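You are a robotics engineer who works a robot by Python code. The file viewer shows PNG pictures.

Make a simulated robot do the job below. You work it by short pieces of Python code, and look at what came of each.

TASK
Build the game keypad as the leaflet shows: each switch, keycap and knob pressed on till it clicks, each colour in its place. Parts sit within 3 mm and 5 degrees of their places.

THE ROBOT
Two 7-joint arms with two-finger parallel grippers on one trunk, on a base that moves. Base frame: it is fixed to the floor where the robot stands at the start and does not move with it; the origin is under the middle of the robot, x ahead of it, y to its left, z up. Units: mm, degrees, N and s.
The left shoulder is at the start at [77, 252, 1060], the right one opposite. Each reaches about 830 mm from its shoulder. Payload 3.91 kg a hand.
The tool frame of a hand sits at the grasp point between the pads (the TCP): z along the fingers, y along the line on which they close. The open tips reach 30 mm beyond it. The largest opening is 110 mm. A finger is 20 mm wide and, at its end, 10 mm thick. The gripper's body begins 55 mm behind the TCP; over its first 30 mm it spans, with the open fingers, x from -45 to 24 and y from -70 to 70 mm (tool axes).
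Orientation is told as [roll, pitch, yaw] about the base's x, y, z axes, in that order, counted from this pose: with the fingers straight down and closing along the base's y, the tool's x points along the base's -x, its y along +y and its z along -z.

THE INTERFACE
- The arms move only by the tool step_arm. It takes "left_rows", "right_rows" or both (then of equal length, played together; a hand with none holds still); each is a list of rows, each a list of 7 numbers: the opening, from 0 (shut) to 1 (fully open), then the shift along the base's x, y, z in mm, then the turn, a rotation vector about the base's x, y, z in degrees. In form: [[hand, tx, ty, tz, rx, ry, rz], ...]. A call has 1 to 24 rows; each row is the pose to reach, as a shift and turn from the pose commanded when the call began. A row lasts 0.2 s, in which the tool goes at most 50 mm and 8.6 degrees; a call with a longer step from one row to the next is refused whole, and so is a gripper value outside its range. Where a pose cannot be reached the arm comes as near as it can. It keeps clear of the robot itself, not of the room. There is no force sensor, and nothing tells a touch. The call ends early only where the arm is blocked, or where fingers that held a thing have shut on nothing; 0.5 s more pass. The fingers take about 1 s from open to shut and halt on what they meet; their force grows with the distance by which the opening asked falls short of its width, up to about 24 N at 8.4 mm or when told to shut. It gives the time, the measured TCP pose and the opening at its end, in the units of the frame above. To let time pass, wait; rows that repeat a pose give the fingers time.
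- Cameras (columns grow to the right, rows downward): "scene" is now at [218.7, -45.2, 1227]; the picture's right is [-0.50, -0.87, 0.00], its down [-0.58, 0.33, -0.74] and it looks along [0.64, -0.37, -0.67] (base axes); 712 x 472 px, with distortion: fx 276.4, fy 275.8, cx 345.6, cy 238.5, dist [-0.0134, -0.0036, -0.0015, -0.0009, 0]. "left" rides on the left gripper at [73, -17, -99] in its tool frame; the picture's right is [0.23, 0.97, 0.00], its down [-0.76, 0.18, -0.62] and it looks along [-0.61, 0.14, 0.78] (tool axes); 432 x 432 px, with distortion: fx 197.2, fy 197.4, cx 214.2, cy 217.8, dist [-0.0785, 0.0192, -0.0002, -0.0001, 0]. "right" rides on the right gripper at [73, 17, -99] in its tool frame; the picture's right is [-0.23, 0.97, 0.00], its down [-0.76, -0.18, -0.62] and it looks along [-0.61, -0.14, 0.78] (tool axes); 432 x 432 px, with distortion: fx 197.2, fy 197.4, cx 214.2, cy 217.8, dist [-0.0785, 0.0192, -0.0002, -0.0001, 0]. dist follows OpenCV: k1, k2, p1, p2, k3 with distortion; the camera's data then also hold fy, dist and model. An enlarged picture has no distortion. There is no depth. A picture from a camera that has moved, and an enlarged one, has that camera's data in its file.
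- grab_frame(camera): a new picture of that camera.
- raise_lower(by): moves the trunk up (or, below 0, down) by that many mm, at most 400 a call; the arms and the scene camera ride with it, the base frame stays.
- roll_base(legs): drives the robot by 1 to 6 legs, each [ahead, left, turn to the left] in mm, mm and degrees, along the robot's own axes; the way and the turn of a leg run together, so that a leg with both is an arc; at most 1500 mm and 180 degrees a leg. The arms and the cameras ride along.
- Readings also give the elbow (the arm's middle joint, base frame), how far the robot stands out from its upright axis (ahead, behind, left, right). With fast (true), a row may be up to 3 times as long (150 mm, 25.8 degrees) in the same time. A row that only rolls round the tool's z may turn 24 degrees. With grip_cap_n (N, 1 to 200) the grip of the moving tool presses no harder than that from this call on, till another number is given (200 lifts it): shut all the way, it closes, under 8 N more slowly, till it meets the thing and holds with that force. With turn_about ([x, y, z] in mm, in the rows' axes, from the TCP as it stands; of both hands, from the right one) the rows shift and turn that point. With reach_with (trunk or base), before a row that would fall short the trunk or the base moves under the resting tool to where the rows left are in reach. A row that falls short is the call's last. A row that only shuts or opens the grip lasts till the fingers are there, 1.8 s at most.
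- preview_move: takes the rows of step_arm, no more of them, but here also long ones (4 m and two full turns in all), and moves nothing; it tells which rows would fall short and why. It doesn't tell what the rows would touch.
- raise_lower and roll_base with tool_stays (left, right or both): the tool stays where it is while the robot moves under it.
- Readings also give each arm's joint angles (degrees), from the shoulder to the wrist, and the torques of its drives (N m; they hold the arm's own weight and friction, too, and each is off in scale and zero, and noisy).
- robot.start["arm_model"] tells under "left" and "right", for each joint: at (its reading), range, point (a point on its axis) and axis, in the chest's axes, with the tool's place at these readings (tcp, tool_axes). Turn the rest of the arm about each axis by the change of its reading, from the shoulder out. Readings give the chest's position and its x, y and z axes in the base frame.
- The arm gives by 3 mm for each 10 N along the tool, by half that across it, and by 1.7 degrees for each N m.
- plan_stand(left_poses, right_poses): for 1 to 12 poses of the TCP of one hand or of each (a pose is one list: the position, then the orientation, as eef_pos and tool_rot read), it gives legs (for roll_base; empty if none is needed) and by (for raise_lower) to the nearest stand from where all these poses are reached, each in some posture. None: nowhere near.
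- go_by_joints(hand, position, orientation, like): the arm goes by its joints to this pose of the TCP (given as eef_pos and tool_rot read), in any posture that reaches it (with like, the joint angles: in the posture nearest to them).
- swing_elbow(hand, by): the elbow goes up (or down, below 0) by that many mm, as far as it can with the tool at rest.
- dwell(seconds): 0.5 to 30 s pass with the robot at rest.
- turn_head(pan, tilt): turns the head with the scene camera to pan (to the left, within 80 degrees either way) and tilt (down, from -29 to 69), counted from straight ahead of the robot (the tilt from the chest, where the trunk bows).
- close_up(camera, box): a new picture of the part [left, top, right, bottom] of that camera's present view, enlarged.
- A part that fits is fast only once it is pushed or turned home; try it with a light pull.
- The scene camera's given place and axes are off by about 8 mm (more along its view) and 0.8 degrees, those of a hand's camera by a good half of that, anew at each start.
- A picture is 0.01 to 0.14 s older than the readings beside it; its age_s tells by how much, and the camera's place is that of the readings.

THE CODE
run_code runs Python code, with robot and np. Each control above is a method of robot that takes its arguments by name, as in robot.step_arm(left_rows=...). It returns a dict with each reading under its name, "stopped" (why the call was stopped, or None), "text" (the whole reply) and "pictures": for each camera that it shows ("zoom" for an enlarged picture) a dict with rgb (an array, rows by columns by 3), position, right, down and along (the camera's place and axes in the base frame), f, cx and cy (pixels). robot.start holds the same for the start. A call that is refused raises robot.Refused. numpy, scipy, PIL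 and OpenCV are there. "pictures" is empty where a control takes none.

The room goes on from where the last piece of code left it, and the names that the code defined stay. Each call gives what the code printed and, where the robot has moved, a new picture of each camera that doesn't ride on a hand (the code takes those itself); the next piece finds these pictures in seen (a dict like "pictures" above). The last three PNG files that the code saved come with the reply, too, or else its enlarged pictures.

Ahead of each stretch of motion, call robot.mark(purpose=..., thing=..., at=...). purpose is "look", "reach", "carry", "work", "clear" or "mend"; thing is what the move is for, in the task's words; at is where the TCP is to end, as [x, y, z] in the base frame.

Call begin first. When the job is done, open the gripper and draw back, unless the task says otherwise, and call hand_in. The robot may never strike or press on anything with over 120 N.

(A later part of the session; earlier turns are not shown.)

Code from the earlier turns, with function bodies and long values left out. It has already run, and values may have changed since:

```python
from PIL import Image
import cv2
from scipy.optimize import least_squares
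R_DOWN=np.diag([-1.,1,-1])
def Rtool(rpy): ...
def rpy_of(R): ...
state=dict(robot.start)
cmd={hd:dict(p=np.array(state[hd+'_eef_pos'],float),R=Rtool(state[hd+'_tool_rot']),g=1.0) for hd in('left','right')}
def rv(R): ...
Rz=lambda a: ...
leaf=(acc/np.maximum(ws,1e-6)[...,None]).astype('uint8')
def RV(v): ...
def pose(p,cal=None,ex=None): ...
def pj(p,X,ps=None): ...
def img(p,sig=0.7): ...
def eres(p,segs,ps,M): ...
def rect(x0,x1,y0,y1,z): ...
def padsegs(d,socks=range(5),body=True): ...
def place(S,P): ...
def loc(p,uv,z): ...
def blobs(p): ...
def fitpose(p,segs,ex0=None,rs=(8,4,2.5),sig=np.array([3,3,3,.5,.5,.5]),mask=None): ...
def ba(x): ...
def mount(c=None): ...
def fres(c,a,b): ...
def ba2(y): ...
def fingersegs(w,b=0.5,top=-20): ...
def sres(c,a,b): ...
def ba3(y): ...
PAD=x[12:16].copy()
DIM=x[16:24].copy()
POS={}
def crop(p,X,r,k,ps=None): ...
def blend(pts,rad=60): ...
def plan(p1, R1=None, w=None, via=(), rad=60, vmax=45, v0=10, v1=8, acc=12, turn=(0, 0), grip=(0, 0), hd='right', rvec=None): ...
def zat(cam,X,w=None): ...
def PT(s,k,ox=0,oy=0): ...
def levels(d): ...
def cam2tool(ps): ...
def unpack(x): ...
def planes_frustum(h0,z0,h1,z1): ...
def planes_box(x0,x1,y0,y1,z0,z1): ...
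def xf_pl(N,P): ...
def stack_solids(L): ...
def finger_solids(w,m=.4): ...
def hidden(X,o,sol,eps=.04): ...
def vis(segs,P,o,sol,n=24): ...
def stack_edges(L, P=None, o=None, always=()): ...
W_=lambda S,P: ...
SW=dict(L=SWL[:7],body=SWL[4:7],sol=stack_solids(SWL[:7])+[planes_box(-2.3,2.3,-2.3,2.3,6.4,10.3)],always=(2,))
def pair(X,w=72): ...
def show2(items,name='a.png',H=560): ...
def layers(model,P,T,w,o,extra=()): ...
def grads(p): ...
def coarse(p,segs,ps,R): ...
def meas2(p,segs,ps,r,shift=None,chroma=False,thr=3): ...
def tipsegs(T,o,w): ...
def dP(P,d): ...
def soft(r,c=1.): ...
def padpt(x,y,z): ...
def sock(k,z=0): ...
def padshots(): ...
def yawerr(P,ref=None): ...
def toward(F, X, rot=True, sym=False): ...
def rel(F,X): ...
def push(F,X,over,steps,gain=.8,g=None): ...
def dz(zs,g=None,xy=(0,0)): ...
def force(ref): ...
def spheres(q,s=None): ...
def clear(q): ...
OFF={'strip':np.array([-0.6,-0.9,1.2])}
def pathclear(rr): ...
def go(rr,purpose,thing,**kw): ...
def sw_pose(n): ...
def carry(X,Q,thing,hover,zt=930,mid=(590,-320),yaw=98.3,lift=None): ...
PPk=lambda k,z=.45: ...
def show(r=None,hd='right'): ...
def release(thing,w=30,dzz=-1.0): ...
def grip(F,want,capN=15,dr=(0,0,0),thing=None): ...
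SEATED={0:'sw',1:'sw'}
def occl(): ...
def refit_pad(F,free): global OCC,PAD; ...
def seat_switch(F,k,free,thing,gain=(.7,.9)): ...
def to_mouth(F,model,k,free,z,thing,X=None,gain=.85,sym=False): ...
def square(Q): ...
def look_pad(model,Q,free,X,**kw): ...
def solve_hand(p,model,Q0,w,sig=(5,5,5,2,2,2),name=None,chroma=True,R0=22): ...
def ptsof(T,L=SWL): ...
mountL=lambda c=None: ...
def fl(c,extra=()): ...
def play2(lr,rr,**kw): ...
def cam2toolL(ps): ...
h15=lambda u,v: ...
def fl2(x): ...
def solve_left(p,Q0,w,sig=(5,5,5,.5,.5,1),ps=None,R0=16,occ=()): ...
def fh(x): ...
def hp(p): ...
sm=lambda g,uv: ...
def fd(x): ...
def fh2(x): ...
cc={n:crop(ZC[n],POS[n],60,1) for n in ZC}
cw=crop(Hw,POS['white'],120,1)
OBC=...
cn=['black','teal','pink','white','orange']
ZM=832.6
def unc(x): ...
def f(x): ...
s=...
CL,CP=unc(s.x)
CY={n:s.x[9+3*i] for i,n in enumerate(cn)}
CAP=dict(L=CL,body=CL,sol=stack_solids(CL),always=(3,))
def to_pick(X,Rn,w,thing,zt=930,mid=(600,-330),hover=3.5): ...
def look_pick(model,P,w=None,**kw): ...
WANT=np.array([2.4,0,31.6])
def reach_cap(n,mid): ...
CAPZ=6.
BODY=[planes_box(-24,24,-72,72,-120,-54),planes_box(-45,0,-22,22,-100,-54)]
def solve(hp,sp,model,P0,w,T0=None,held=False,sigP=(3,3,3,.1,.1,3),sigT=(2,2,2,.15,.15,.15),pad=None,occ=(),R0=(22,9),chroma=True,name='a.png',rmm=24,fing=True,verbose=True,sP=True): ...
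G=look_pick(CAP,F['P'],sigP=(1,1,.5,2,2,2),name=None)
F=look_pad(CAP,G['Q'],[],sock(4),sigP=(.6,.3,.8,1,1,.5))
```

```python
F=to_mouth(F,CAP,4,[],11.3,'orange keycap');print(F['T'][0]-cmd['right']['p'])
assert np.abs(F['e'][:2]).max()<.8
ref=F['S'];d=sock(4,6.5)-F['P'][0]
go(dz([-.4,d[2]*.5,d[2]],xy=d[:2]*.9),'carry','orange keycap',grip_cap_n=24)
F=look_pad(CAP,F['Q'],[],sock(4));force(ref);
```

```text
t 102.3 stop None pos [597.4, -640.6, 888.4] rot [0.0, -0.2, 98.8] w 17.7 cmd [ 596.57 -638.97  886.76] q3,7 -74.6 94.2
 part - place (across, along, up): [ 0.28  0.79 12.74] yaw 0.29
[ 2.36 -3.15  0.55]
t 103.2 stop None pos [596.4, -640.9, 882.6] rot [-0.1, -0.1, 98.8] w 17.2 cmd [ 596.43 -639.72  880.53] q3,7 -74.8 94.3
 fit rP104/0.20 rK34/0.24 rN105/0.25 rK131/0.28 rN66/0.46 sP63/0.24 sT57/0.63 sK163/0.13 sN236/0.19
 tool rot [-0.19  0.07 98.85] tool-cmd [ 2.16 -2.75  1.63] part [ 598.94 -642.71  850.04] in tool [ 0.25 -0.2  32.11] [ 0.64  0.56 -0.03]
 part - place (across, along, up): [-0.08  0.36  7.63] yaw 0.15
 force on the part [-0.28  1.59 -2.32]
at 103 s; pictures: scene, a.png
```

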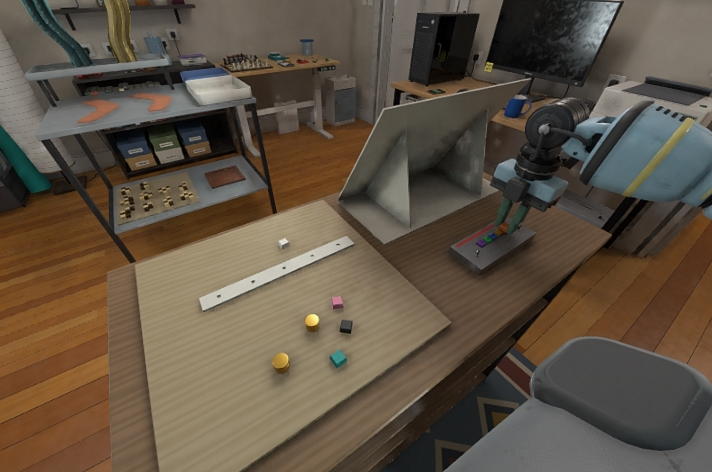

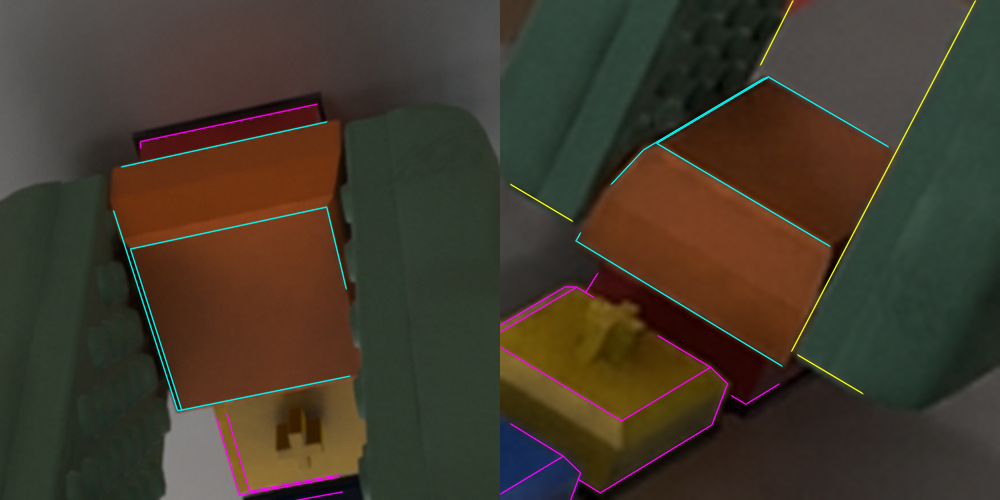

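```python
go(dz([-2,-4],xy=(.05,-.25)),'work','orange keycap')
F=look_pad(CAP,F['Q'],[],sock(4),name=None,verbose=False);force(ref);print(F['Q'][0],F['T'][0]-cmd['right']['p'])
go(dz([-1.8,-3.5]),'work','orange keycap')
F=look_pad(CAP,F['Q'],[],sock(4));force(ref);
```

```text
t 103.6 stop None pos [596.6, -641.1, 882.1] rot [-0.1, 0.3, 98.7] w 17.2 cmd [ 596.48 -639.97  876.53] q3,7 -74.8 94.4
 part - place (across, along, up): [ 0.19 -0.3   6.9 ] yaw 0.05
 force on the part [-1.29  3.65 -8.68]
[ 0.09 -0.24 32.44] [ 2.48 -3.26  5.22]
t 104.2 stop None pos [597.0, -640.8, 881.7] rot [-0.2, 0.3, 98.7] w 17.2 cmd [ 596.48 -639.97  873.03] q3,7 -74.7 94.2
 fit rP95/0.16 rK36/0.15 rN79/0.22 rK135/0.15 rN57/0.27 sP63/0.25 sT53/0.92 sK162/0.12 sN236/0.17
 tool rot [-0.19  0.03 98.78] tool-cmd [ 2.43 -3.35  8.74] part [ 599.3  -643.32  849.26] in tool [ 0.05 -0.27 32.51] [ 0.65  0.48 -0.14]
 part - place (across, along, up): [ 0.19 -0.3   6.85] yaw 0.19
 force on the part [ -0.21   2.55 -16.81]
at 104 s; pictures: scene, a.png
```

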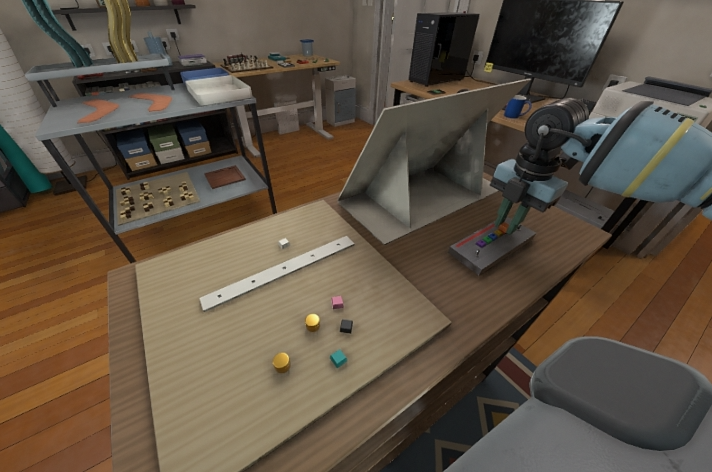

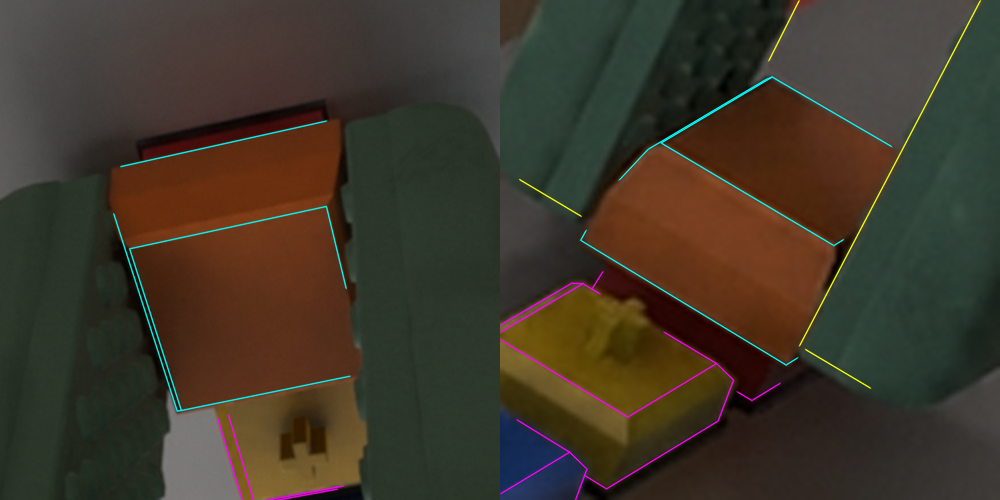

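```python
c=F['T'][0][2]+1.2-cmd['right']['p'][2];go(dz([c*.5,c*.85,c]),'work','orange keycap')
F=look_pad(CAP,F['Q'],[],sock(4),name=None);force(ref)
assert F['e'][2]<7.2
CAPZ=6.9
release('orange keycap',33)
Fc=look_pad(CAP,PPk(4,CAPZ),[],sock(4),held=False,sigP=(.5,.5,.6,1.5,1.5,.5),name='b.png');SEATED[4]='cap';OCC=occl()
reach_cap('white',(590,-310))
F=look_pick(CAP,CP['white'],sigP=(3,3,2,.1,.1,3),rmm=26)
```

```text
t 105.1 stop None pos [596.3, -638.7, 880.6] rot [0.3, 0.0, 98.7] w 17.3 cmd [ 596.48 -639.97  882.97] q3,7 -74.5 94.5
 fit rP100/0.20 rK36/0.20 rN82/0.28 rK133/0.14 rN56/0.28 sP63/0.29 sT53/0.70 sK163/0.21 sN237/0.22
 tool rot [ 0.29 -0.18 99.23] tool-cmd [ 2.78 -3.38 -1.08] part [ 599.34 -643.32  849.33] in tool [ 0.09 -0.25 32.56] [ 0.43  0.74 -0.2 ]
 keypad since start [-2.7   1.51  0.    0.11]
 fit rP100/0.19 rK36/0.18 rN82/0.28 rK133/0.16 rN56/0.29 sP63/0.24 sT54/0.93 sK162/0.14 sN237/0.19
 tool rot [ 0.35 -0.18 98.74] tool-cmd [ 1.14 -2.47 -1.1 ] part [ 597.68 -642.43  849.34] in tool [ 0.1  -0.26 32.52] [ 0.52  0.71 -0.16]
 part - place (across, along, up): [ 0.26 -0.3   6.93] yaw 0.69
 force on the part [-0.24  1.75  4.69]
 fit rP144/0.33 rK39/0.24 rN134/0.35 rK170/0.22 rN107/0.39 sP92/0.31 sT71/0.39 sK183/0.13 sN229/0.18
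 tool rot [ 0.16 -0.22 98.65] tool-cmd [ 1.12 -2.11  1.05] part [ 597.42 -642.21  849.6 ] in tool [ 0.23  0.11 33.42] [ -0.77   0.66 -89.89]
 part - place (across, along, up): [ 0.03 -0.05  7.19] yaw 0.34
rows 20 clearance 34
t 110.1 stop None pos [761.1, -205.2, 865.5] rot [0.1, -0.4, -166.0] w 33.5 cmd [ 760.62 -204.37  866.7 ] q3,7 -82.5 33.7
 fit rP159/0.22 sP86/0.17 sT62/0.84
 tool rot [   0.1    -0.43 -165.97] tool-cmd [ 0.21 -2.39 -1.71] part [ 762.95 -204.51  833.6 ] in tool [ 2.84 -1.71 31.37] [ 0.06  0.45 -0.23]
at 110 s; pictures: scene, b.png, a.png
```

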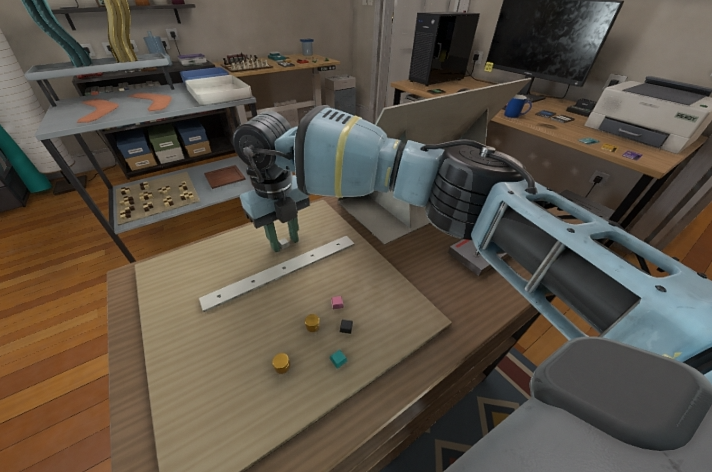

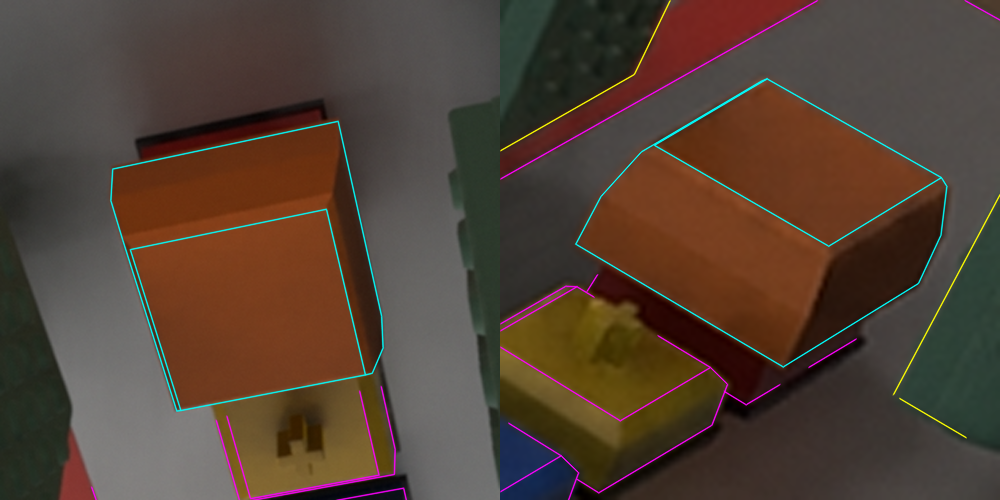

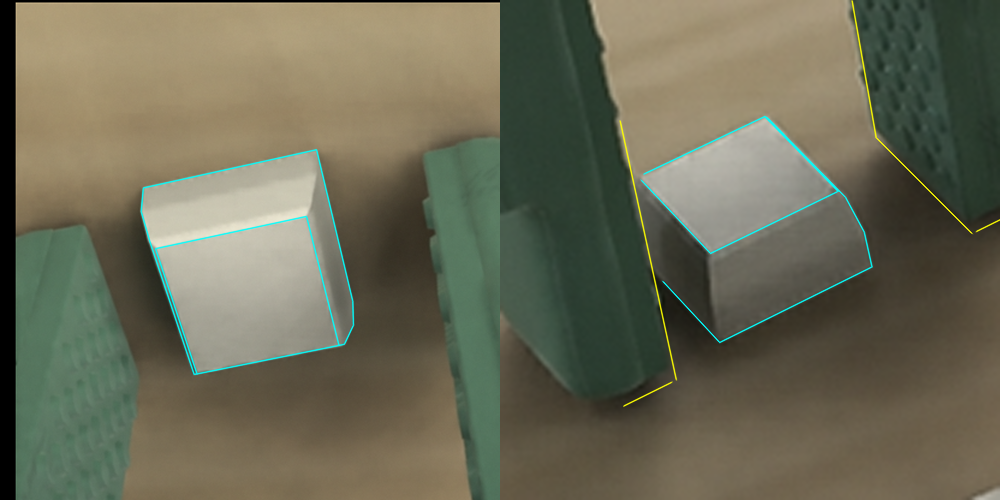

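```python
CAPZ=7.05;OCC=occl();OFF['pad']=np.array([2.3,-2.9,0.])
def take_cap(F,n,k,mid,check=True):
    grip(F,WANT,thing=n+' keycap',dr=(0,0,-yawerr(F['P'],rpy_of(F['T'][1])[2])))
    if check: Q=look_pick(CAP,F['P'],sigP=(1,1,.5,2,2,2),name=None)['Q']
    else: Q=solve_hand(zat('right',F['P'][0]+[0,0,4]),CAP,(WANT,np.diag([1,-1,-1.])),state['right_width'],sig=(2,1,1,1,2,1));Q=(Q[0]+[-.27,0,.48],Q[1])
    assert 15.8<state['right_width']<18.4 and abs(Q[0][2]-31.7)<1.3 and Q[0][0]>1.1
    carry(sock(k)+Rz(PAD[3])@[0,1.2,0],Q,n+' keycap',15.5,mid=mid,yaw=90+PAD[3]+.05)
    return look_pad(CAP,Q,[],sock(k),sigP=(.6,.3,.8,1,1,.5))
F=take_cap(F,'white',3,(590,-310))
```

```text
t 111.3 stop None pos [762.0, -202.2, 866.0] rot [0.1, -0.3, -165.4] w 17.5 cmd [ 760.63 -202.61  866.93] q3,7 -82.4 33.4
 fit rP167/0.27 sP50/0.20 sT44/0.44
 tool rot [   0.07   -0.41 -165.66] tool-cmd [-0.59 -2.44 -1.12] part [ 763.04 -204.63  833.67] in tool [ 3.23  0.3  32.11] [-0.67  0.28 -0.81]
rows 16 clearance 40
t 114.9 stop None pos [592.0, -616.6, 889.6] rot [-0.3, -0.1, 98.1] w 17.5 cmd [ 591.92 -615.86  890.02] q3,7 -72.5 99.4
 fit rP137/0.39 rK38/0.36 rN274/0.55 rK112/0.24 rN151/0.40 sP58/0.24 sT60/0.59 sK182/0.16 sN201/0.21
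 tool rot [-0.58 -0.25 98.  ] tool-cmd [ 1.15 -3.12 -2.35] part [ 593.85 -621.04  854.18] in tool [ 2.3  -0.15 33.48] [ 0.42 -0.57  0.49]
 part - place (across, along, up): [-0.48  2.28 11.77] yaw -0.69
at 115 s; pictures: scene, a.png
```

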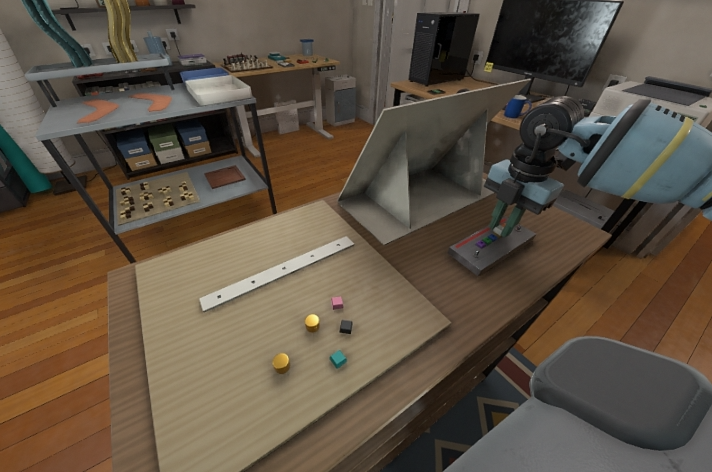

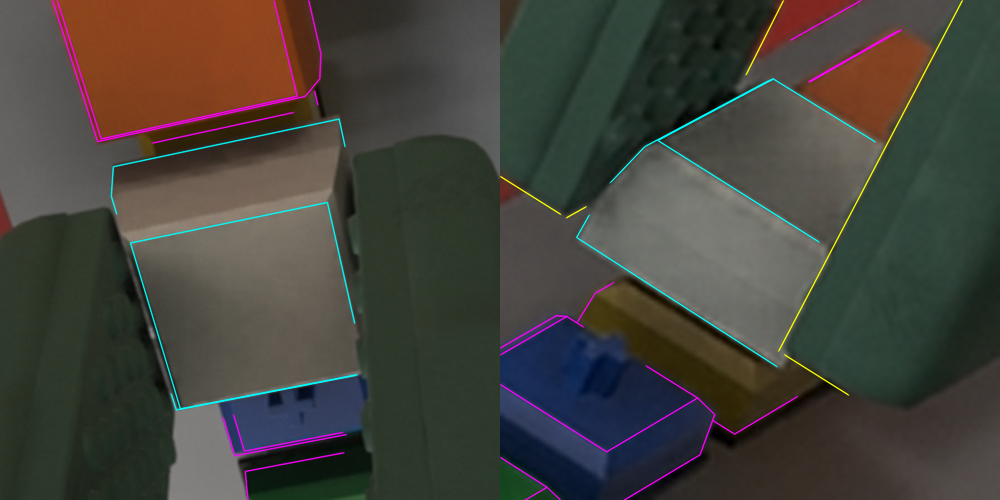

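```python
def seat_cap(F,k,thing):
    ref=F['S'];d=sock(k,6.7)-F['P'][0]
    go(dz([-.4,d[2]*.5,d[2]],xy=d[:2]*.8),'carry',thing,grip_cap_n=24)
    F=look_pad(CAP,F['Q'],[],sock(k),name=None,verbose=False);force(ref)
    if F['e'][2]>8.4 or np.abs(F['e'][:2]).max()>.8:
        print('NOT ON');return look_pad(CAP,F['Q'],[],sock(k)),False
    c=F['T'][0][2]-(F['e'][2]-6.9)-8.3-cmd['right']['p'][2];go(dz([c*.35,c*.7,c]),'work',thing)
    Fp=look_pad(CAP,F['Q'],[],sock(k),name=None,verbose=False);force(ref)
    if Fp['e'][2]>7.3: print('NOT HOME');return look_pad(CAP,F['Q'],[],sock(k)),False
    c=Fp['T'][0][2]+1.1-cmd['right']['p'][2];go(dz([c*.5,c*.85,c]),'work',thing)
    F=look_pad(CAP,Fp['Q'],[],sock(k),verbose=False);force(ref);print(' in tool',Fp['Q'][0],F['Q'][0],'tool-cmd',F['T'][0]-cmd['right']['p'])
    return F,F['e'][2]<7.35
F=to_mouth(F,CAP,3,[],12,'white keycap',gain=.7);print(F['T'][0]-cmd['right']['p'])
if np.abs(F['e'][:2]).max()<.9: F,ok=seat_cap(F,3,'white keycap');print(ok)
```

```text
t 115.5 stop None pos [593.3, -617.5, 890.1] rot [0.8, 0.6, 98.6] w 17.5 cmd [ 592.74 -617.16  890.23] q3,7 -72.4 99.0
 part - place (across, along, up): [ 0.63  1.26 12.82] yaw -0.08
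[ 2.21 -2.4  -1.08]
at 116 s; pictures: scene, 543_zoom.png, 544_zoom.png, 546_zoom.png
```

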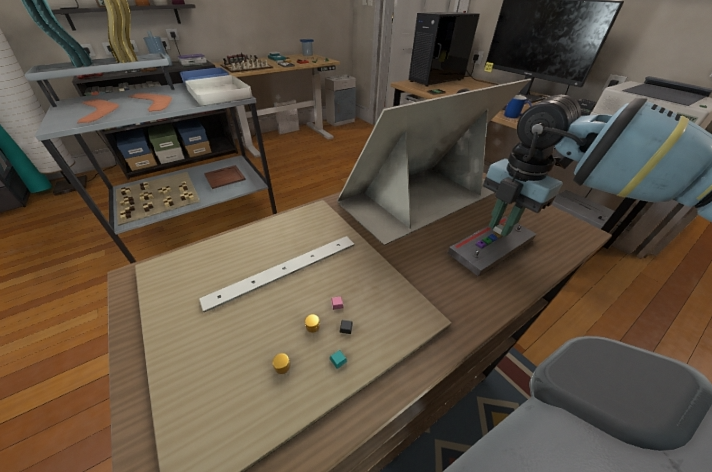

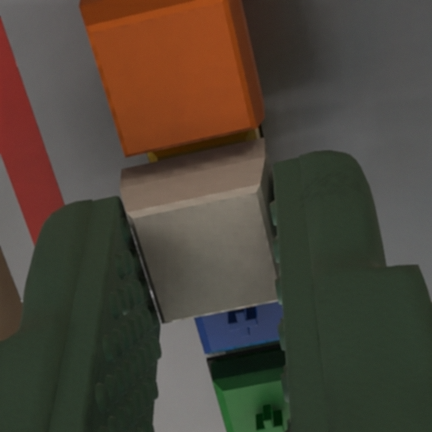

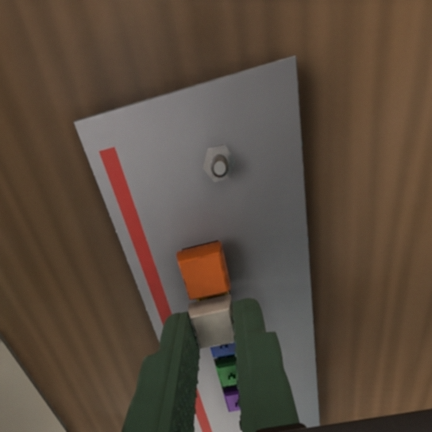

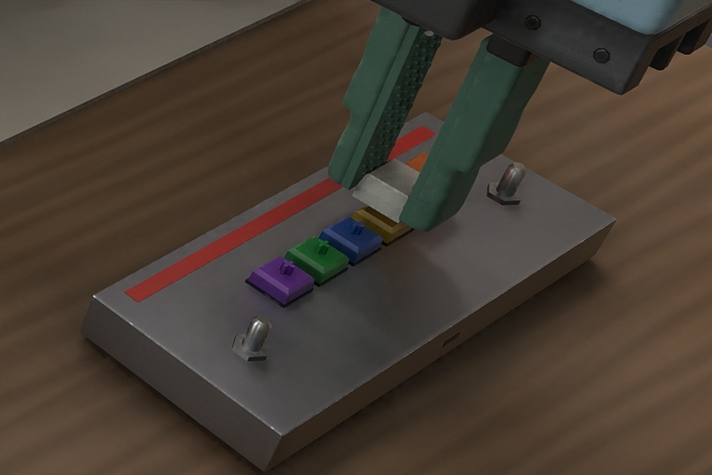

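```python
def toward(F,X,rot=True,sym=False):
    T,P=F['T'],F['P'];dr=np.degrees(np.cross(-T[1][:,2],[0,0,1.]))*.4
    dr[2]=0 if sym else .35*(yawerr(P)+yawerr((0,T[1]@R_DOWN)))
    D=RV(dr);return cmd['right']['p']+(X-D@(P[0]-T[0]))-T[0],D@cmd['right']['R']
def to_mouth(F,model,k,free,z,thing,X=None,gain=.85,sym=False):
    X=sock(k) if X is None else X
    tgt,R1_=toward(F,X+[0,0,z],sym=sym);c=cmd['right']['p'];tgt[:2]=c[:2]+gain*(tgt[:2]-c[:2]);d=tgt-c;dr=rv(R1_@cmd['right']['R'].T);g=cmd['right']['g']
    go([[float(a) for a in (g,*(d*[.7,.7,.4]),*dr)],[float(a) for a in (g,*d,*dr)]],'carry',thing)
    return look_pad(model,F['Q'],free,X,verbose=False)
F=to_mouth(F,CAP,3,[],11.3,'white keycap',gain=.85);print(F['T'][0]-cmd['right']['p'])
if np.abs(F['e'][:2]).max()<.9: F,ok=seat_cap(F,3,'white keycap');print(ok)
```

```text
t 116.1 stop None pos [592.6, -617.5, 888.9] rot [0.6, 0.1, 98.7] w 17.5 cmd [ 592.25 -618.44  888.72] q3,7 -72.4 98.6
 part - place (across, along, up): [ 0.05  0.52 11.95] yaw -0.01
[ 2.06 -2.28 -0.44]
t 117.0 stop None pos [592.5, -617.2, 884.7] rot [0.4, 0.3, 98.6] w 17.4 cmd [ 592.27 -618.86  883.47] q3,7 -72.6 98.7
 part - place (across, along, up): [-0.45  0.68  7.81] yaw 0.42
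 force on the part [-2.6   0.65 -1.19]
t 117.8 stop None pos [593.6, -617.7, 883.9] rot [0.1, 0.4, 98.7] w 17.4 cmd [ 592.27 -618.86  874.69] q3,7 -72.5 98.7
 part - place (across, along, up): [0.   0.14 6.91] yaw 0.63
 force on the part [  0.99   0.99 -15.29]
t 118.6 stop None pos [593.7, -617.8, 883.9] rot [0.2, 0.4, 98.5] w 17.4 cmd [ 592.27 -618.86  883.97] q3,7 -72.3 98.8
 part - place (across, along, up): [-0.    0.2   6.91] yaw 0.67
 force on the part [-4.13  1.31  3.29]
 in tool [ 2.25 -0.05 33.56] [ 2.17 -0.03 33.52] tool-cmd [ 1.88 -2.   -1.14]
True
at 119 s; pictures: scene, a.png
```

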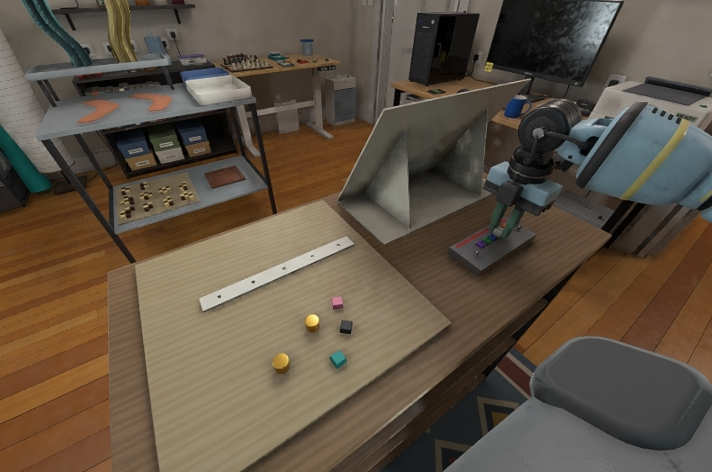

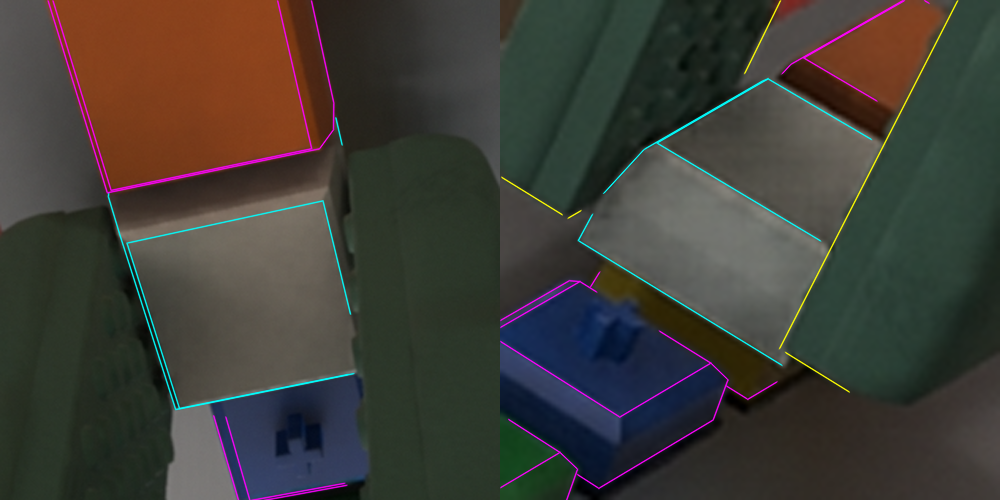

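```python
def reach_cap(n,mid):
    Rn=Rtool([0,0,180+CY[n]]);to_pick(CP[n][0]+[-.8,0,1]-Rn@WANT-[1.2,-2,0.3],Rn,33,n+' keycap',mid=mid,hover=3.3)
def done_cap(n,k):
    release(n+' keycap',33)
    Fc=look_pad(CAP,PPk(k,CAPZ),[],sock(k),held=False,sigP=(.5,.5,.6,1.5,1.5,.5),name=None,verbose=False);assert Fc['e'][2]<7.5
    global OCC;SEATED[k]='cap';OCC=occl()
done_cap('white',3)
reach_cap('pink',None)
F=look_pick(CAP,CP['pink'],sigP=(3,3,2,.1,.1,3),rmm=26);solve_hand(F['H'],CAP,F['Q'],33,sig=(5,5,5,.3,.3,2));
```

```text
part - place (across, along, up): [0.03 0.05 7.04] yaw 0.52
rows 16 clearance 50
t 122.8 stop None pos [580.4, -242.3, 868.6] rot [0.1, -0.3, 165.1] w 33.2 cmd [ 581.11 -243.56  868.2 ] q3,7 -81.1 92.5
 fit rP199/0.17 sP125/0.30 sT49/0.61
 tool rot [ -0.05  -0.42 165.01] tool-cmd [ 0.46 -0.31  0.18] part [ 584.96 -245.9   833.33] in tool [ 4.06  1.11 35.02] [-0.13  0.45 -0.21]
 hand only [ 4.08  1.13 35.01] [-0.25  0.52 -0.23] 199 0.09
at 123 s; pictures: scene, a.png
```

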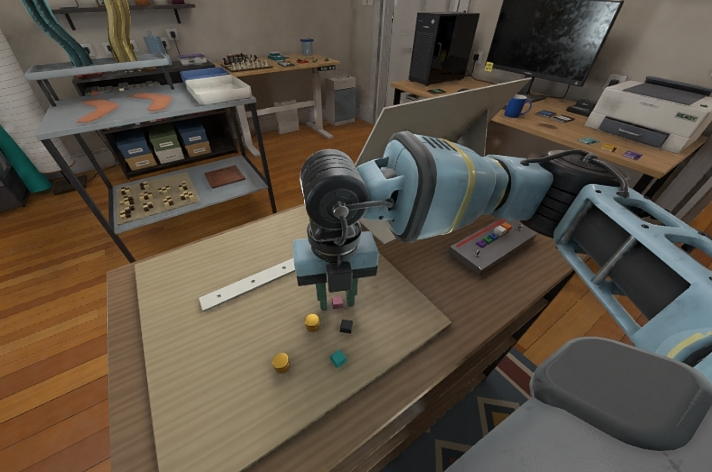

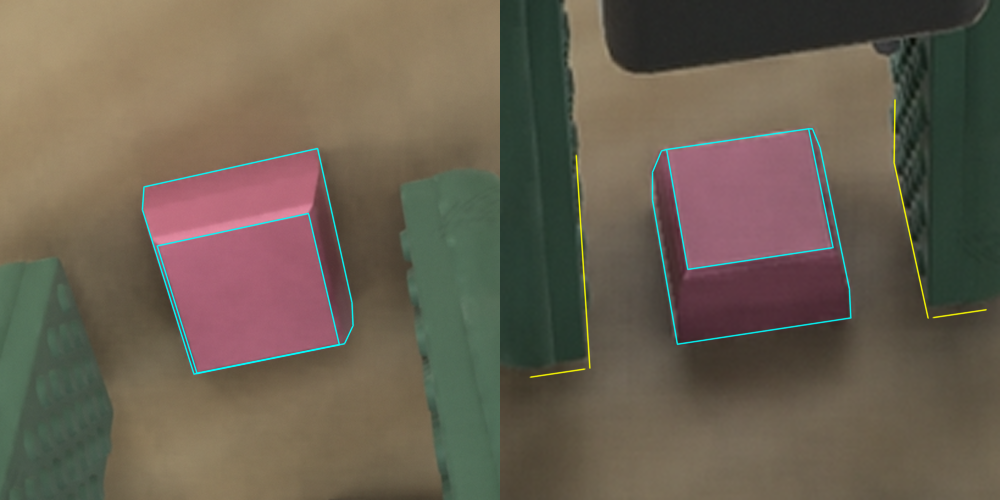

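```python
WANT=np.array([2.9,0,31.0]);OFF['pad']=np.array([1.8,-2.7,-.8])
F=take_cap(F,'pink',2,None)
```

```text
t 124.1 stop None pos [581.6, -243.6, 864.6] rot [0.2, -0.1, 165.6] w 17.6 cmd [ 581.91 -244.93  864.17] q3,7 -81.4 91.7
 fit rP139/0.12 sP56/0.08 sT25/0.71
 tool rot [  0.02  -0.14 165.58] tool-cmd [ 0.34 -0.15 -0.35] part [ 584.88 -245.85  833.34] in tool [ 2.81  0.08 30.47] [-0.05  0.38  0.45]
rows 13 clearance 49
t 127.2 stop None pos [590.0, -599.2, 891.9] rot [-0.2, 0.3, 98.4] w 17.6 cmd [ 589.53 -597.57  889.18] q3,7 -74.3 102.6
 fit rP122/0.21 rK43/0.39 rN207/0.59 rK114/0.24 rN215/0.45 sP61/0.21 sT57/0.59 sK190/0.19 sN162/0.24
 tool rot [-0.49 -0.   98.26] tool-cmd [ 1.31 -4.44  0.92] part [ 591.53 -604.2   858.23] in tool [ 2.26 -0.1  31.87] [0.29 0.87 0.31]
 part - place (across, along, up): [-0.37  0.15 15.82] yaw -0.27
at 127 s; pictures: scene, a.png
```

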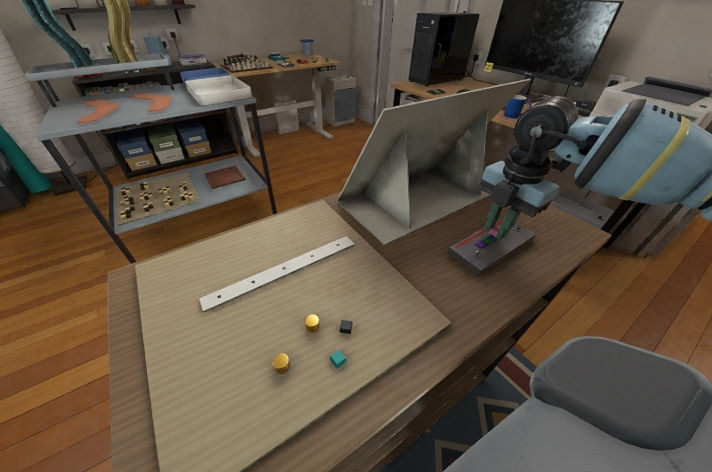

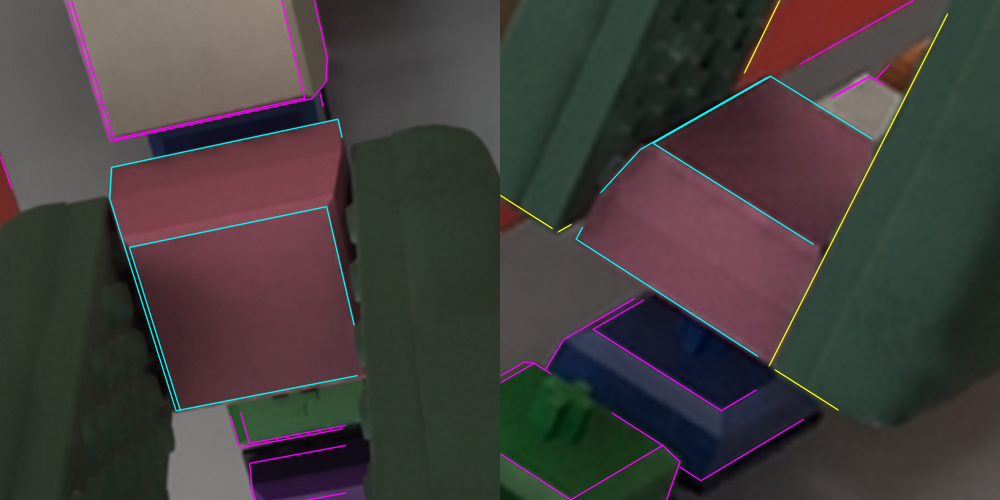

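```python
F=to_mouth(F,CAP,2,[],11.6,'pink keycap',gain=.8);print(F['T'][0]-cmd['right']['p'])
ok=False
if np.abs(F['e'][:2]).max()<.9: F,ok=seat_cap(F,2,'pink keycap')
print(ok)
```

```text
t 127.8 stop None pos [590.7, -598.5, 887.2] rot [-0.2, 0.3, 98.4] w 17.6 cmd [ 589.93 -597.63  884.96] q3,7 -74.5 102.7
 part - place (across, along, up): [ 0.7   1.18 11.21] yaw -0.24
[ 1.83 -3.25  0.61]
False
at 128 s; pictures: scene, a.png
```

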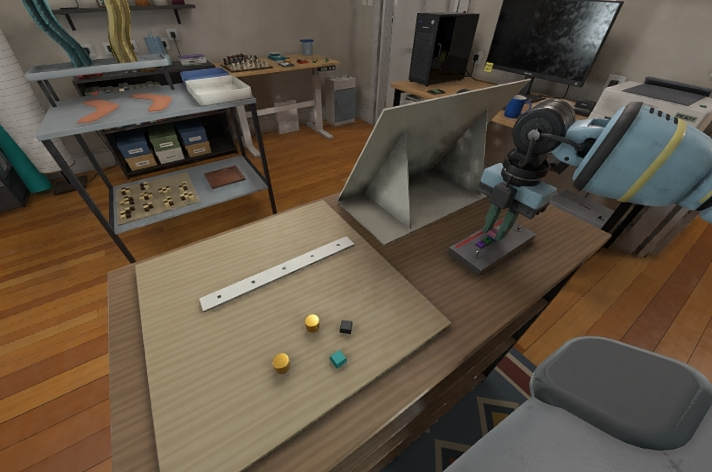

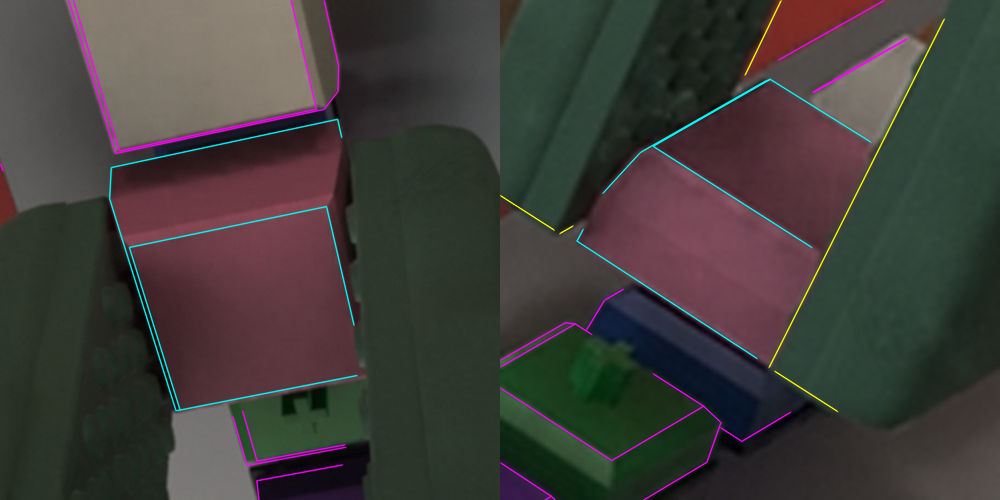

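```python
STEADY=np.array([1.9,-2.6,.3])
def corr(F,X,k=.5): return X-F['P'][0]+k*(F['T'][0]-cmd['right']['p']-STEADY)
def seat_cap(F,k,thing):
    ref=F['S'];d=corr(F,sock(k,6.7),.5 if F['e'][2]<13 else .7)
    go(dz([-.1,d[2]*.25,d[2]*.6,d[2]],xy=d[:2]*.9),'carry',thing,grip_cap_n=24)
    F=look_pad(CAP,F['Q'],[],sock(k),name=None,verbose=False);force(ref)
    if F['e'][2]>8.4 or np.abs(F['e'][:2]).max()>.9:
        print('NOT ON');return look_pad(CAP,F['Q'],[],sock(k)),False
    c=F['T'][0][2]-(F['e'][2]-6.9)-8.3-cmd['right']['p'][2];go(dz([c*.35,c*.7,c]),'work',thing)
    Fp=look_pad(CAP,F['Q'],[],sock(k),name=None,verbose=False);force(ref)
    if Fp['e'][2]>7.3: print('NOT HOME');return look_pad(CAP,F['Q'],[],sock(k)),False
    c=Fp['T'][0][2]+1.1-cmd['right']['p'][2];go(dz([c*.5,c*.85,c]),'work',thing)
    F=look_pad(CAP,Fp['Q'],[],sock(k),verbose=False);force(ref);print(' in tool',Fp['Q'][0],F['Q'][0],'tool-cmd',F['T'][0]-cmd['right']['p'])
    return F,F['e'][2]<7.35
F,ok=seat_cap(F,2,'pink keycap');print(ok)
```

```text
t 128.8 stop None pos [589.5, -599.9, 882.1] rot [0.1, 0.1, 98.3] w 17.4 cmd [ 589.42 -599.06  880.6 ] q3,7 -74.7 102.4
 part - place (across, along, up): [-0.31  0.6   7.61] yaw -0.25
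 force on the part [-1.4   0.73 -3.08]
t 129.6 stop None pos [590.0, -599.9, 882.7] rot [-0.4, 0.6, 98.3] w 17.4 cmd [ 589.42 -599.06  872.98] q3,7 -74.6 102.5
 part - place (across, along, up): [0.07 0.17 6.83] yaw -0.68
 force on the part [ -1.33   2.7  -20.54]
t 130.4 stop None pos [590.3, -600.0, 882.7] rot [0.1, 0.3, 98.4] w 17.4 cmd [ 589.42 -599.06  882.33] q3,7 -74.3 102.3
 part - place (across, along, up): [ 0.08 -0.02  6.98] yaw -0.68
 force on the part [-0.78  0.24  0.47]
 in tool [ 1.69 -0.09 32.  ] [ 1.82 -0.04 31.84] tool-cmd [ 2.11 -3.51 -1.1 ]
True
at 130 s; pictures: scene, a.png
```

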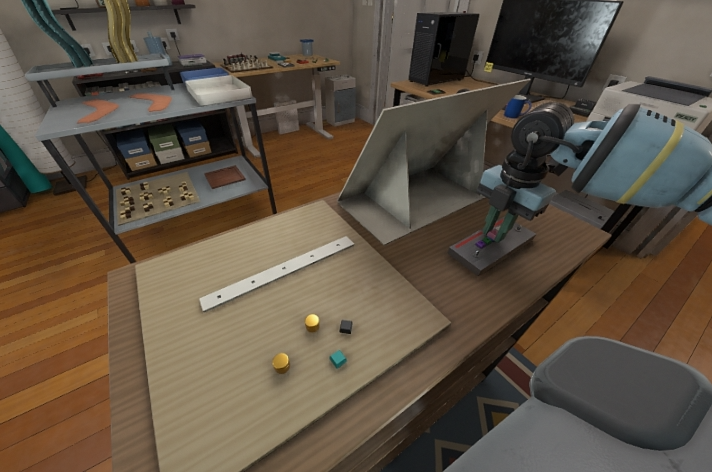

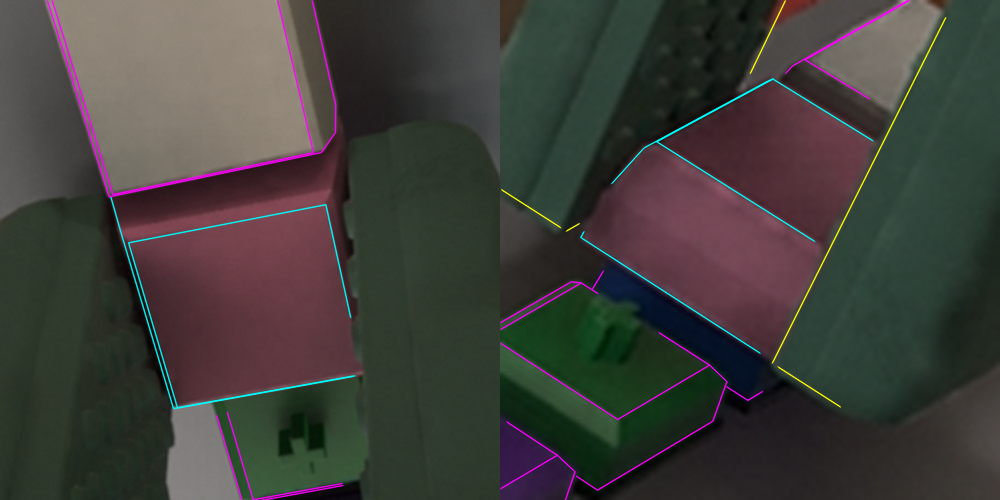

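```python
done_cap('pink',2)
WANT=np.array([2.9,0,31.4])
reach_cap('teal',None)
Hh,Ss=pair(CP['teal'][0]+[0,0,4]);T=cam2tool(pose(Hh));P=(CP['teal'][0]+[-.5,0,.8],CP['teal'][1]);Q0=((P[0]-T[0])@T[1],T[1].T@P[1]);print('by readings',Q0[0])
Qh=solve_hand(Hh,CAP,Q0,33,sig=(5,5,5,.3,.3,2))
F=solve(Hh,Ss,CAP,P,state['right_width'],sigP=(1,1,.5,.1,.1,3),rmm=26)
```

```text
part - place (across, along, up): [ 0.   -0.17  7.05] yaw -0.2
rows 18 clearance 82
t 135.1 stop None pos [494.7, -207.6, 868.0] rot [0.0, 0.1, -168.9] w 33.4 cmd [ 492.85 -207.61  868.  ] q3,7 -81.7 85.2
by readings [ 1.63  1.81 33.64]
 hand only [ 1.52  0.94 33.7 ] [-0.41 -0.05 -0.05] 188 0.19
 fit rP161/0.25 sP47/0.15 sT28/1.09
 tool rot [  -0.17   -0.04 -169.  ] tool-cmd [ 2.96 -0.73 -0.63] part [ 497.34 -208.86  833.49] in tool [ 1.42  0.9  33.88] [-0.25  0.02 -0.11]
at 135 s; pictures: scene, a.png
```

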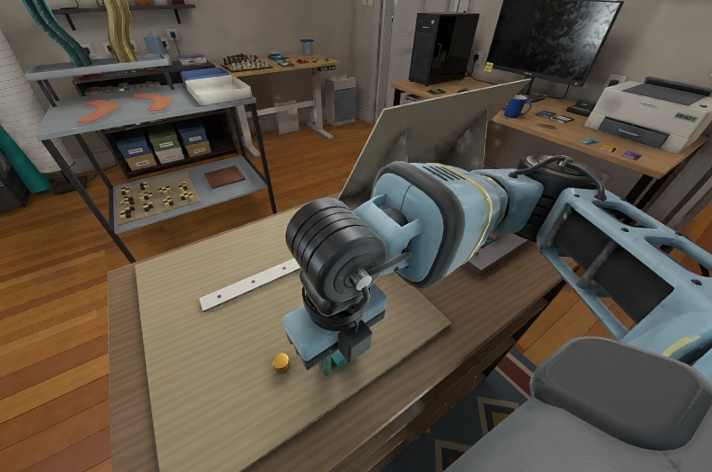

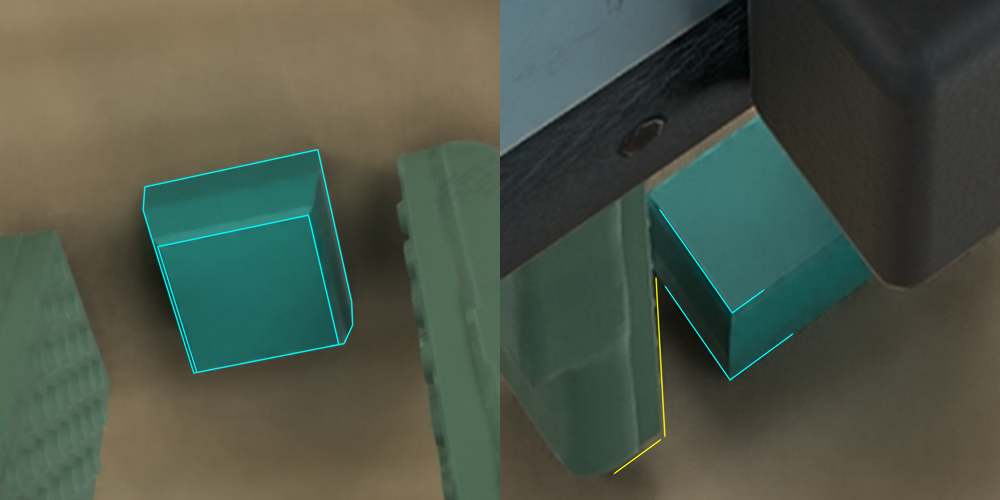

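```python
OFF['pad']=np.array([1.6,-3.0,-.3])
F=take_cap(F,'teal',1,None)
```

```text
t 136.2 stop None pos [493.3, -210.4, 865.6] rot [0.0, 0.1, -168.8] w 17.4 cmd [ 491.57 -208.78  865.52] q3,7 -81.9 85.1
 fit rP151/0.23 sP8/0.20 sT24/0.21
 tool rot [   0.      0.12 -168.92] tool-cmd [ 2.84 -0.85 -0.44] part [ 497.33 -209.17  833.54] in tool [ 2.89  0.11 31.55] [-0.3   0.03 -0.01]
rows 15 clearance 80
t 139.6 stop None pos [585.8, -578.8, 889.2] rot [-0.2, 0.2, 98.1] w 17.4 cmd [ 587.02 -578.25  889.76] q3,7 -71.8 106.6
 fit rP117/0.36 rK39/0.28 rN195/0.54 rK116/0.33 rN322/0.76 sP61/0.16 sT59/0.67 sK187/0.18 sN108/0.29
 tool rot [-0.45 -0.13 98.  ] tool-cmd [ 0.63 -2.95 -1.1 ] part [ 588.28 -583.53  856.15] in tool [ 2.47 -0.05 32.51] [-0.04  0.34 -0.03]
 part - place (across, along, up): [-0.64  1.93 13.74] yaw -0.17
at 140 s; pictures: scene, a.png
```

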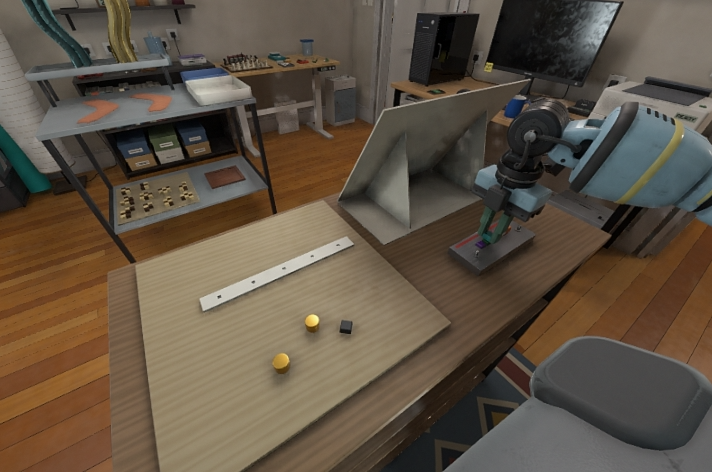

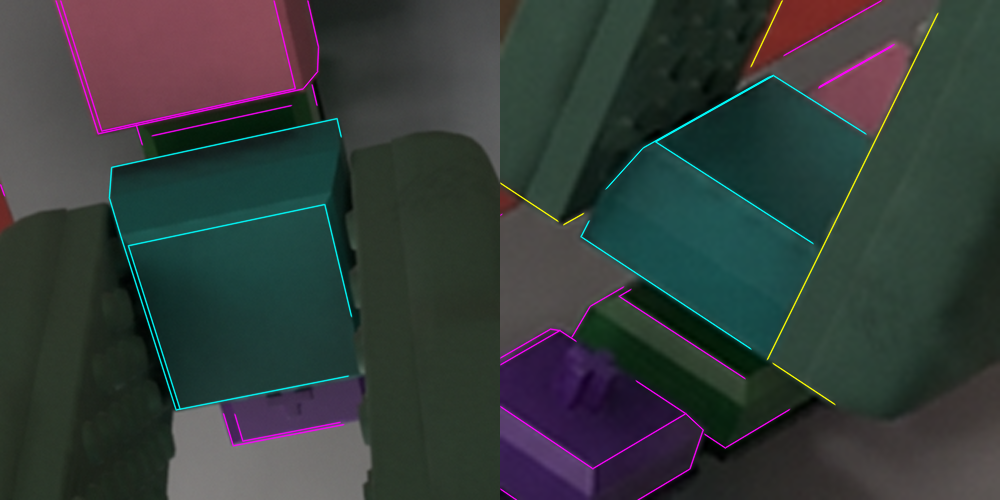

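```python
STEADY=np.array([1.7,-2.8,.3])
def to_mouth(F,model,k,free,z,thing,X=None,sym=False):
    X=sock(k) if X is None else X
    tgt,R1_=toward(F,X+[0,0,z],sym=sym);c=cmd['right']['p'];d=tgt-c+.7*(F['T'][0]-c-STEADY);dr=rv(R1_@cmd['right']['R'].T);g=cmd['right']['g']
    go([[float(a) for a in (g,*(d*[.7,.7,.4]),*dr)],[float(a) for a in (g,*d,*dr)]],'carry',thing)
    return look_pad(model,F['Q'],free,X,verbose=False)
F=to_mouth(F,CAP,1,[],11.5,'teal keycap');print(F['T'][0]-cmd['right']['p'])
ok=False
if np.abs(F['e'][:2]).max()<1.2: F,ok=seat_cap(F,1,'teal keycap')
print(ok)
```

```text
t 140.4 stop None pos [587.3, -580.2, 886.5] rot [-0.1, 0.2, 98.3] w 17.4 cmd [ 587.27 -580.13  886.54] q3,7 -71.9 106.1
 part - place (across, along, up): [-0.66 -0.16 11.27] yaw -0.26
[ 0.64 -3.44 -0.3 ]
t 141.6 stop None pos [586.6, -580.9, 882.6] rot [-0.1, 0.2, 98.3] w 17.6 cmd [ 587.36 -580.19  881.67] q3,7 -72.1 106.2
 part - place (across, along, up): [0.26 0.03 7.34] yaw -0.15
 force on the part [ 1.18  0.85 -3.01]
t 142.4 stop None pos [586.3, -580.9, 882.3] rot [-0.5, 0.4, 98.1] w 17.6 cmd [ 587.36 -580.19  873.61] q3,7 -71.9 106.1
 part - place (across, along, up): [ 0.09 -0.06  6.96] yaw -0.41
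 force on the part [  3.05   1.61 -22.09]
t 143.2 stop None pos [586.7, -581.0, 882.4] rot [0.2, 0.3, 98.4] w 17.6 cmd [ 587.36 -580.19  883.05] q3,7 -71.7 106.1
 part - place (across, along, up): [ 0.07 -0.07  7.03] yaw -0.63
 force on the part [3.21 1.78 1.13]
 in tool [ 2.15 -0.08 32.57] [ 2.19 -0.05 32.51] tool-cmd [ 1.39 -3.17 -1.1 ]
True
at 143 s; pictures: scene, a.png
```

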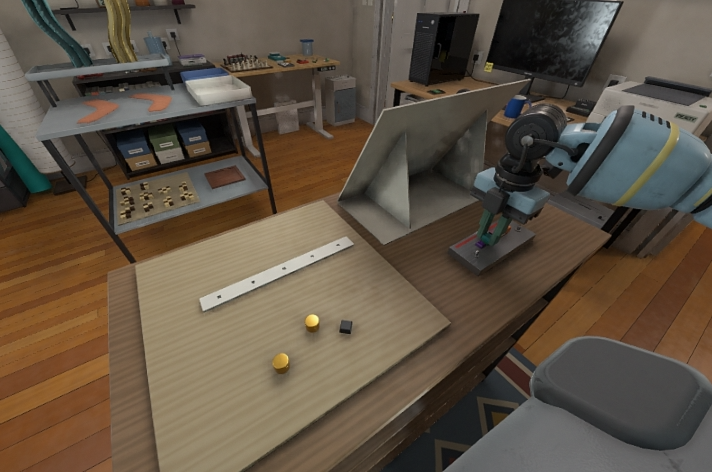

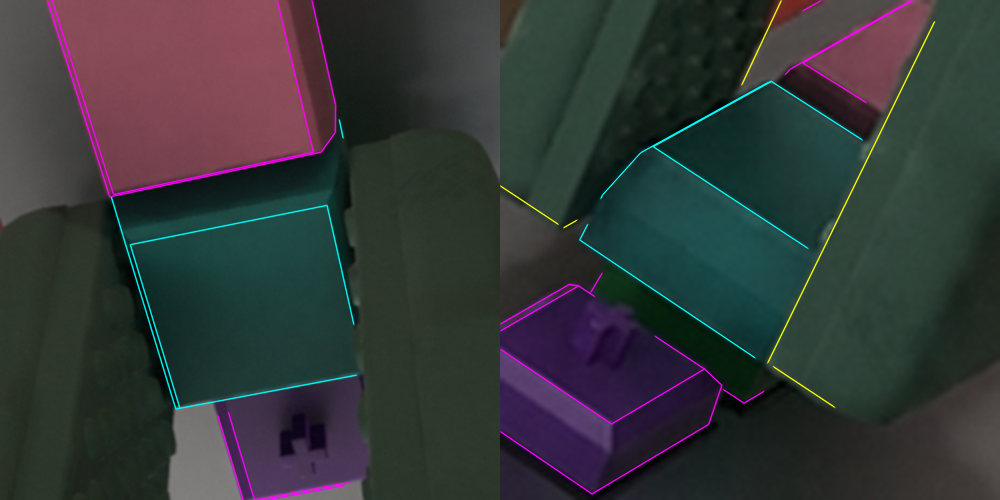

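```python
done_cap('teal',1)
reach_cap('black',None)
CAP['chroma']=False;CAP['thr']=1.5
F=look_pick(CAP,(CP['black'][0]+[-.5,0,.8],CP['black'][1]),sigP=(1,1,.5,.1,.1,3),rmm=26);solve_hand(F['H'],CAP,F['Q'],33,sig=(5,5,5,.3,.3,2),chroma=False);
Hk1=zat('right',POS['k1']);Tk1=F['T']
```

```text
part - place (across, along, up): [ 0.01 -0.13  7.05] yaw -0.08
rows 16 clearance 72
t 147.6 stop None pos [532.8, -235.4, 866.9] rot [0.0, 0.1, 146.0] w 33.2 cmd [ 534.66 -237.14  868.  ] q3,7 -79.4 120.0
 fit rP177/0.11 sP60/0.06 sT26/0.72
 tool rot [ -0.08   0.11 146.05] tool-cmd [ 0.02  0.85 -1.03] part [ 538.53 -240.43  833.28] in tool [ 5.45  1.32 33.7 ] [-0.12 -0.08 -0.15]
 hand only [ 5.46  1.34 33.69] [-0.22 -0.01 -0.15] 181 0.1
at 148 s; pictures: scene, a.png
```

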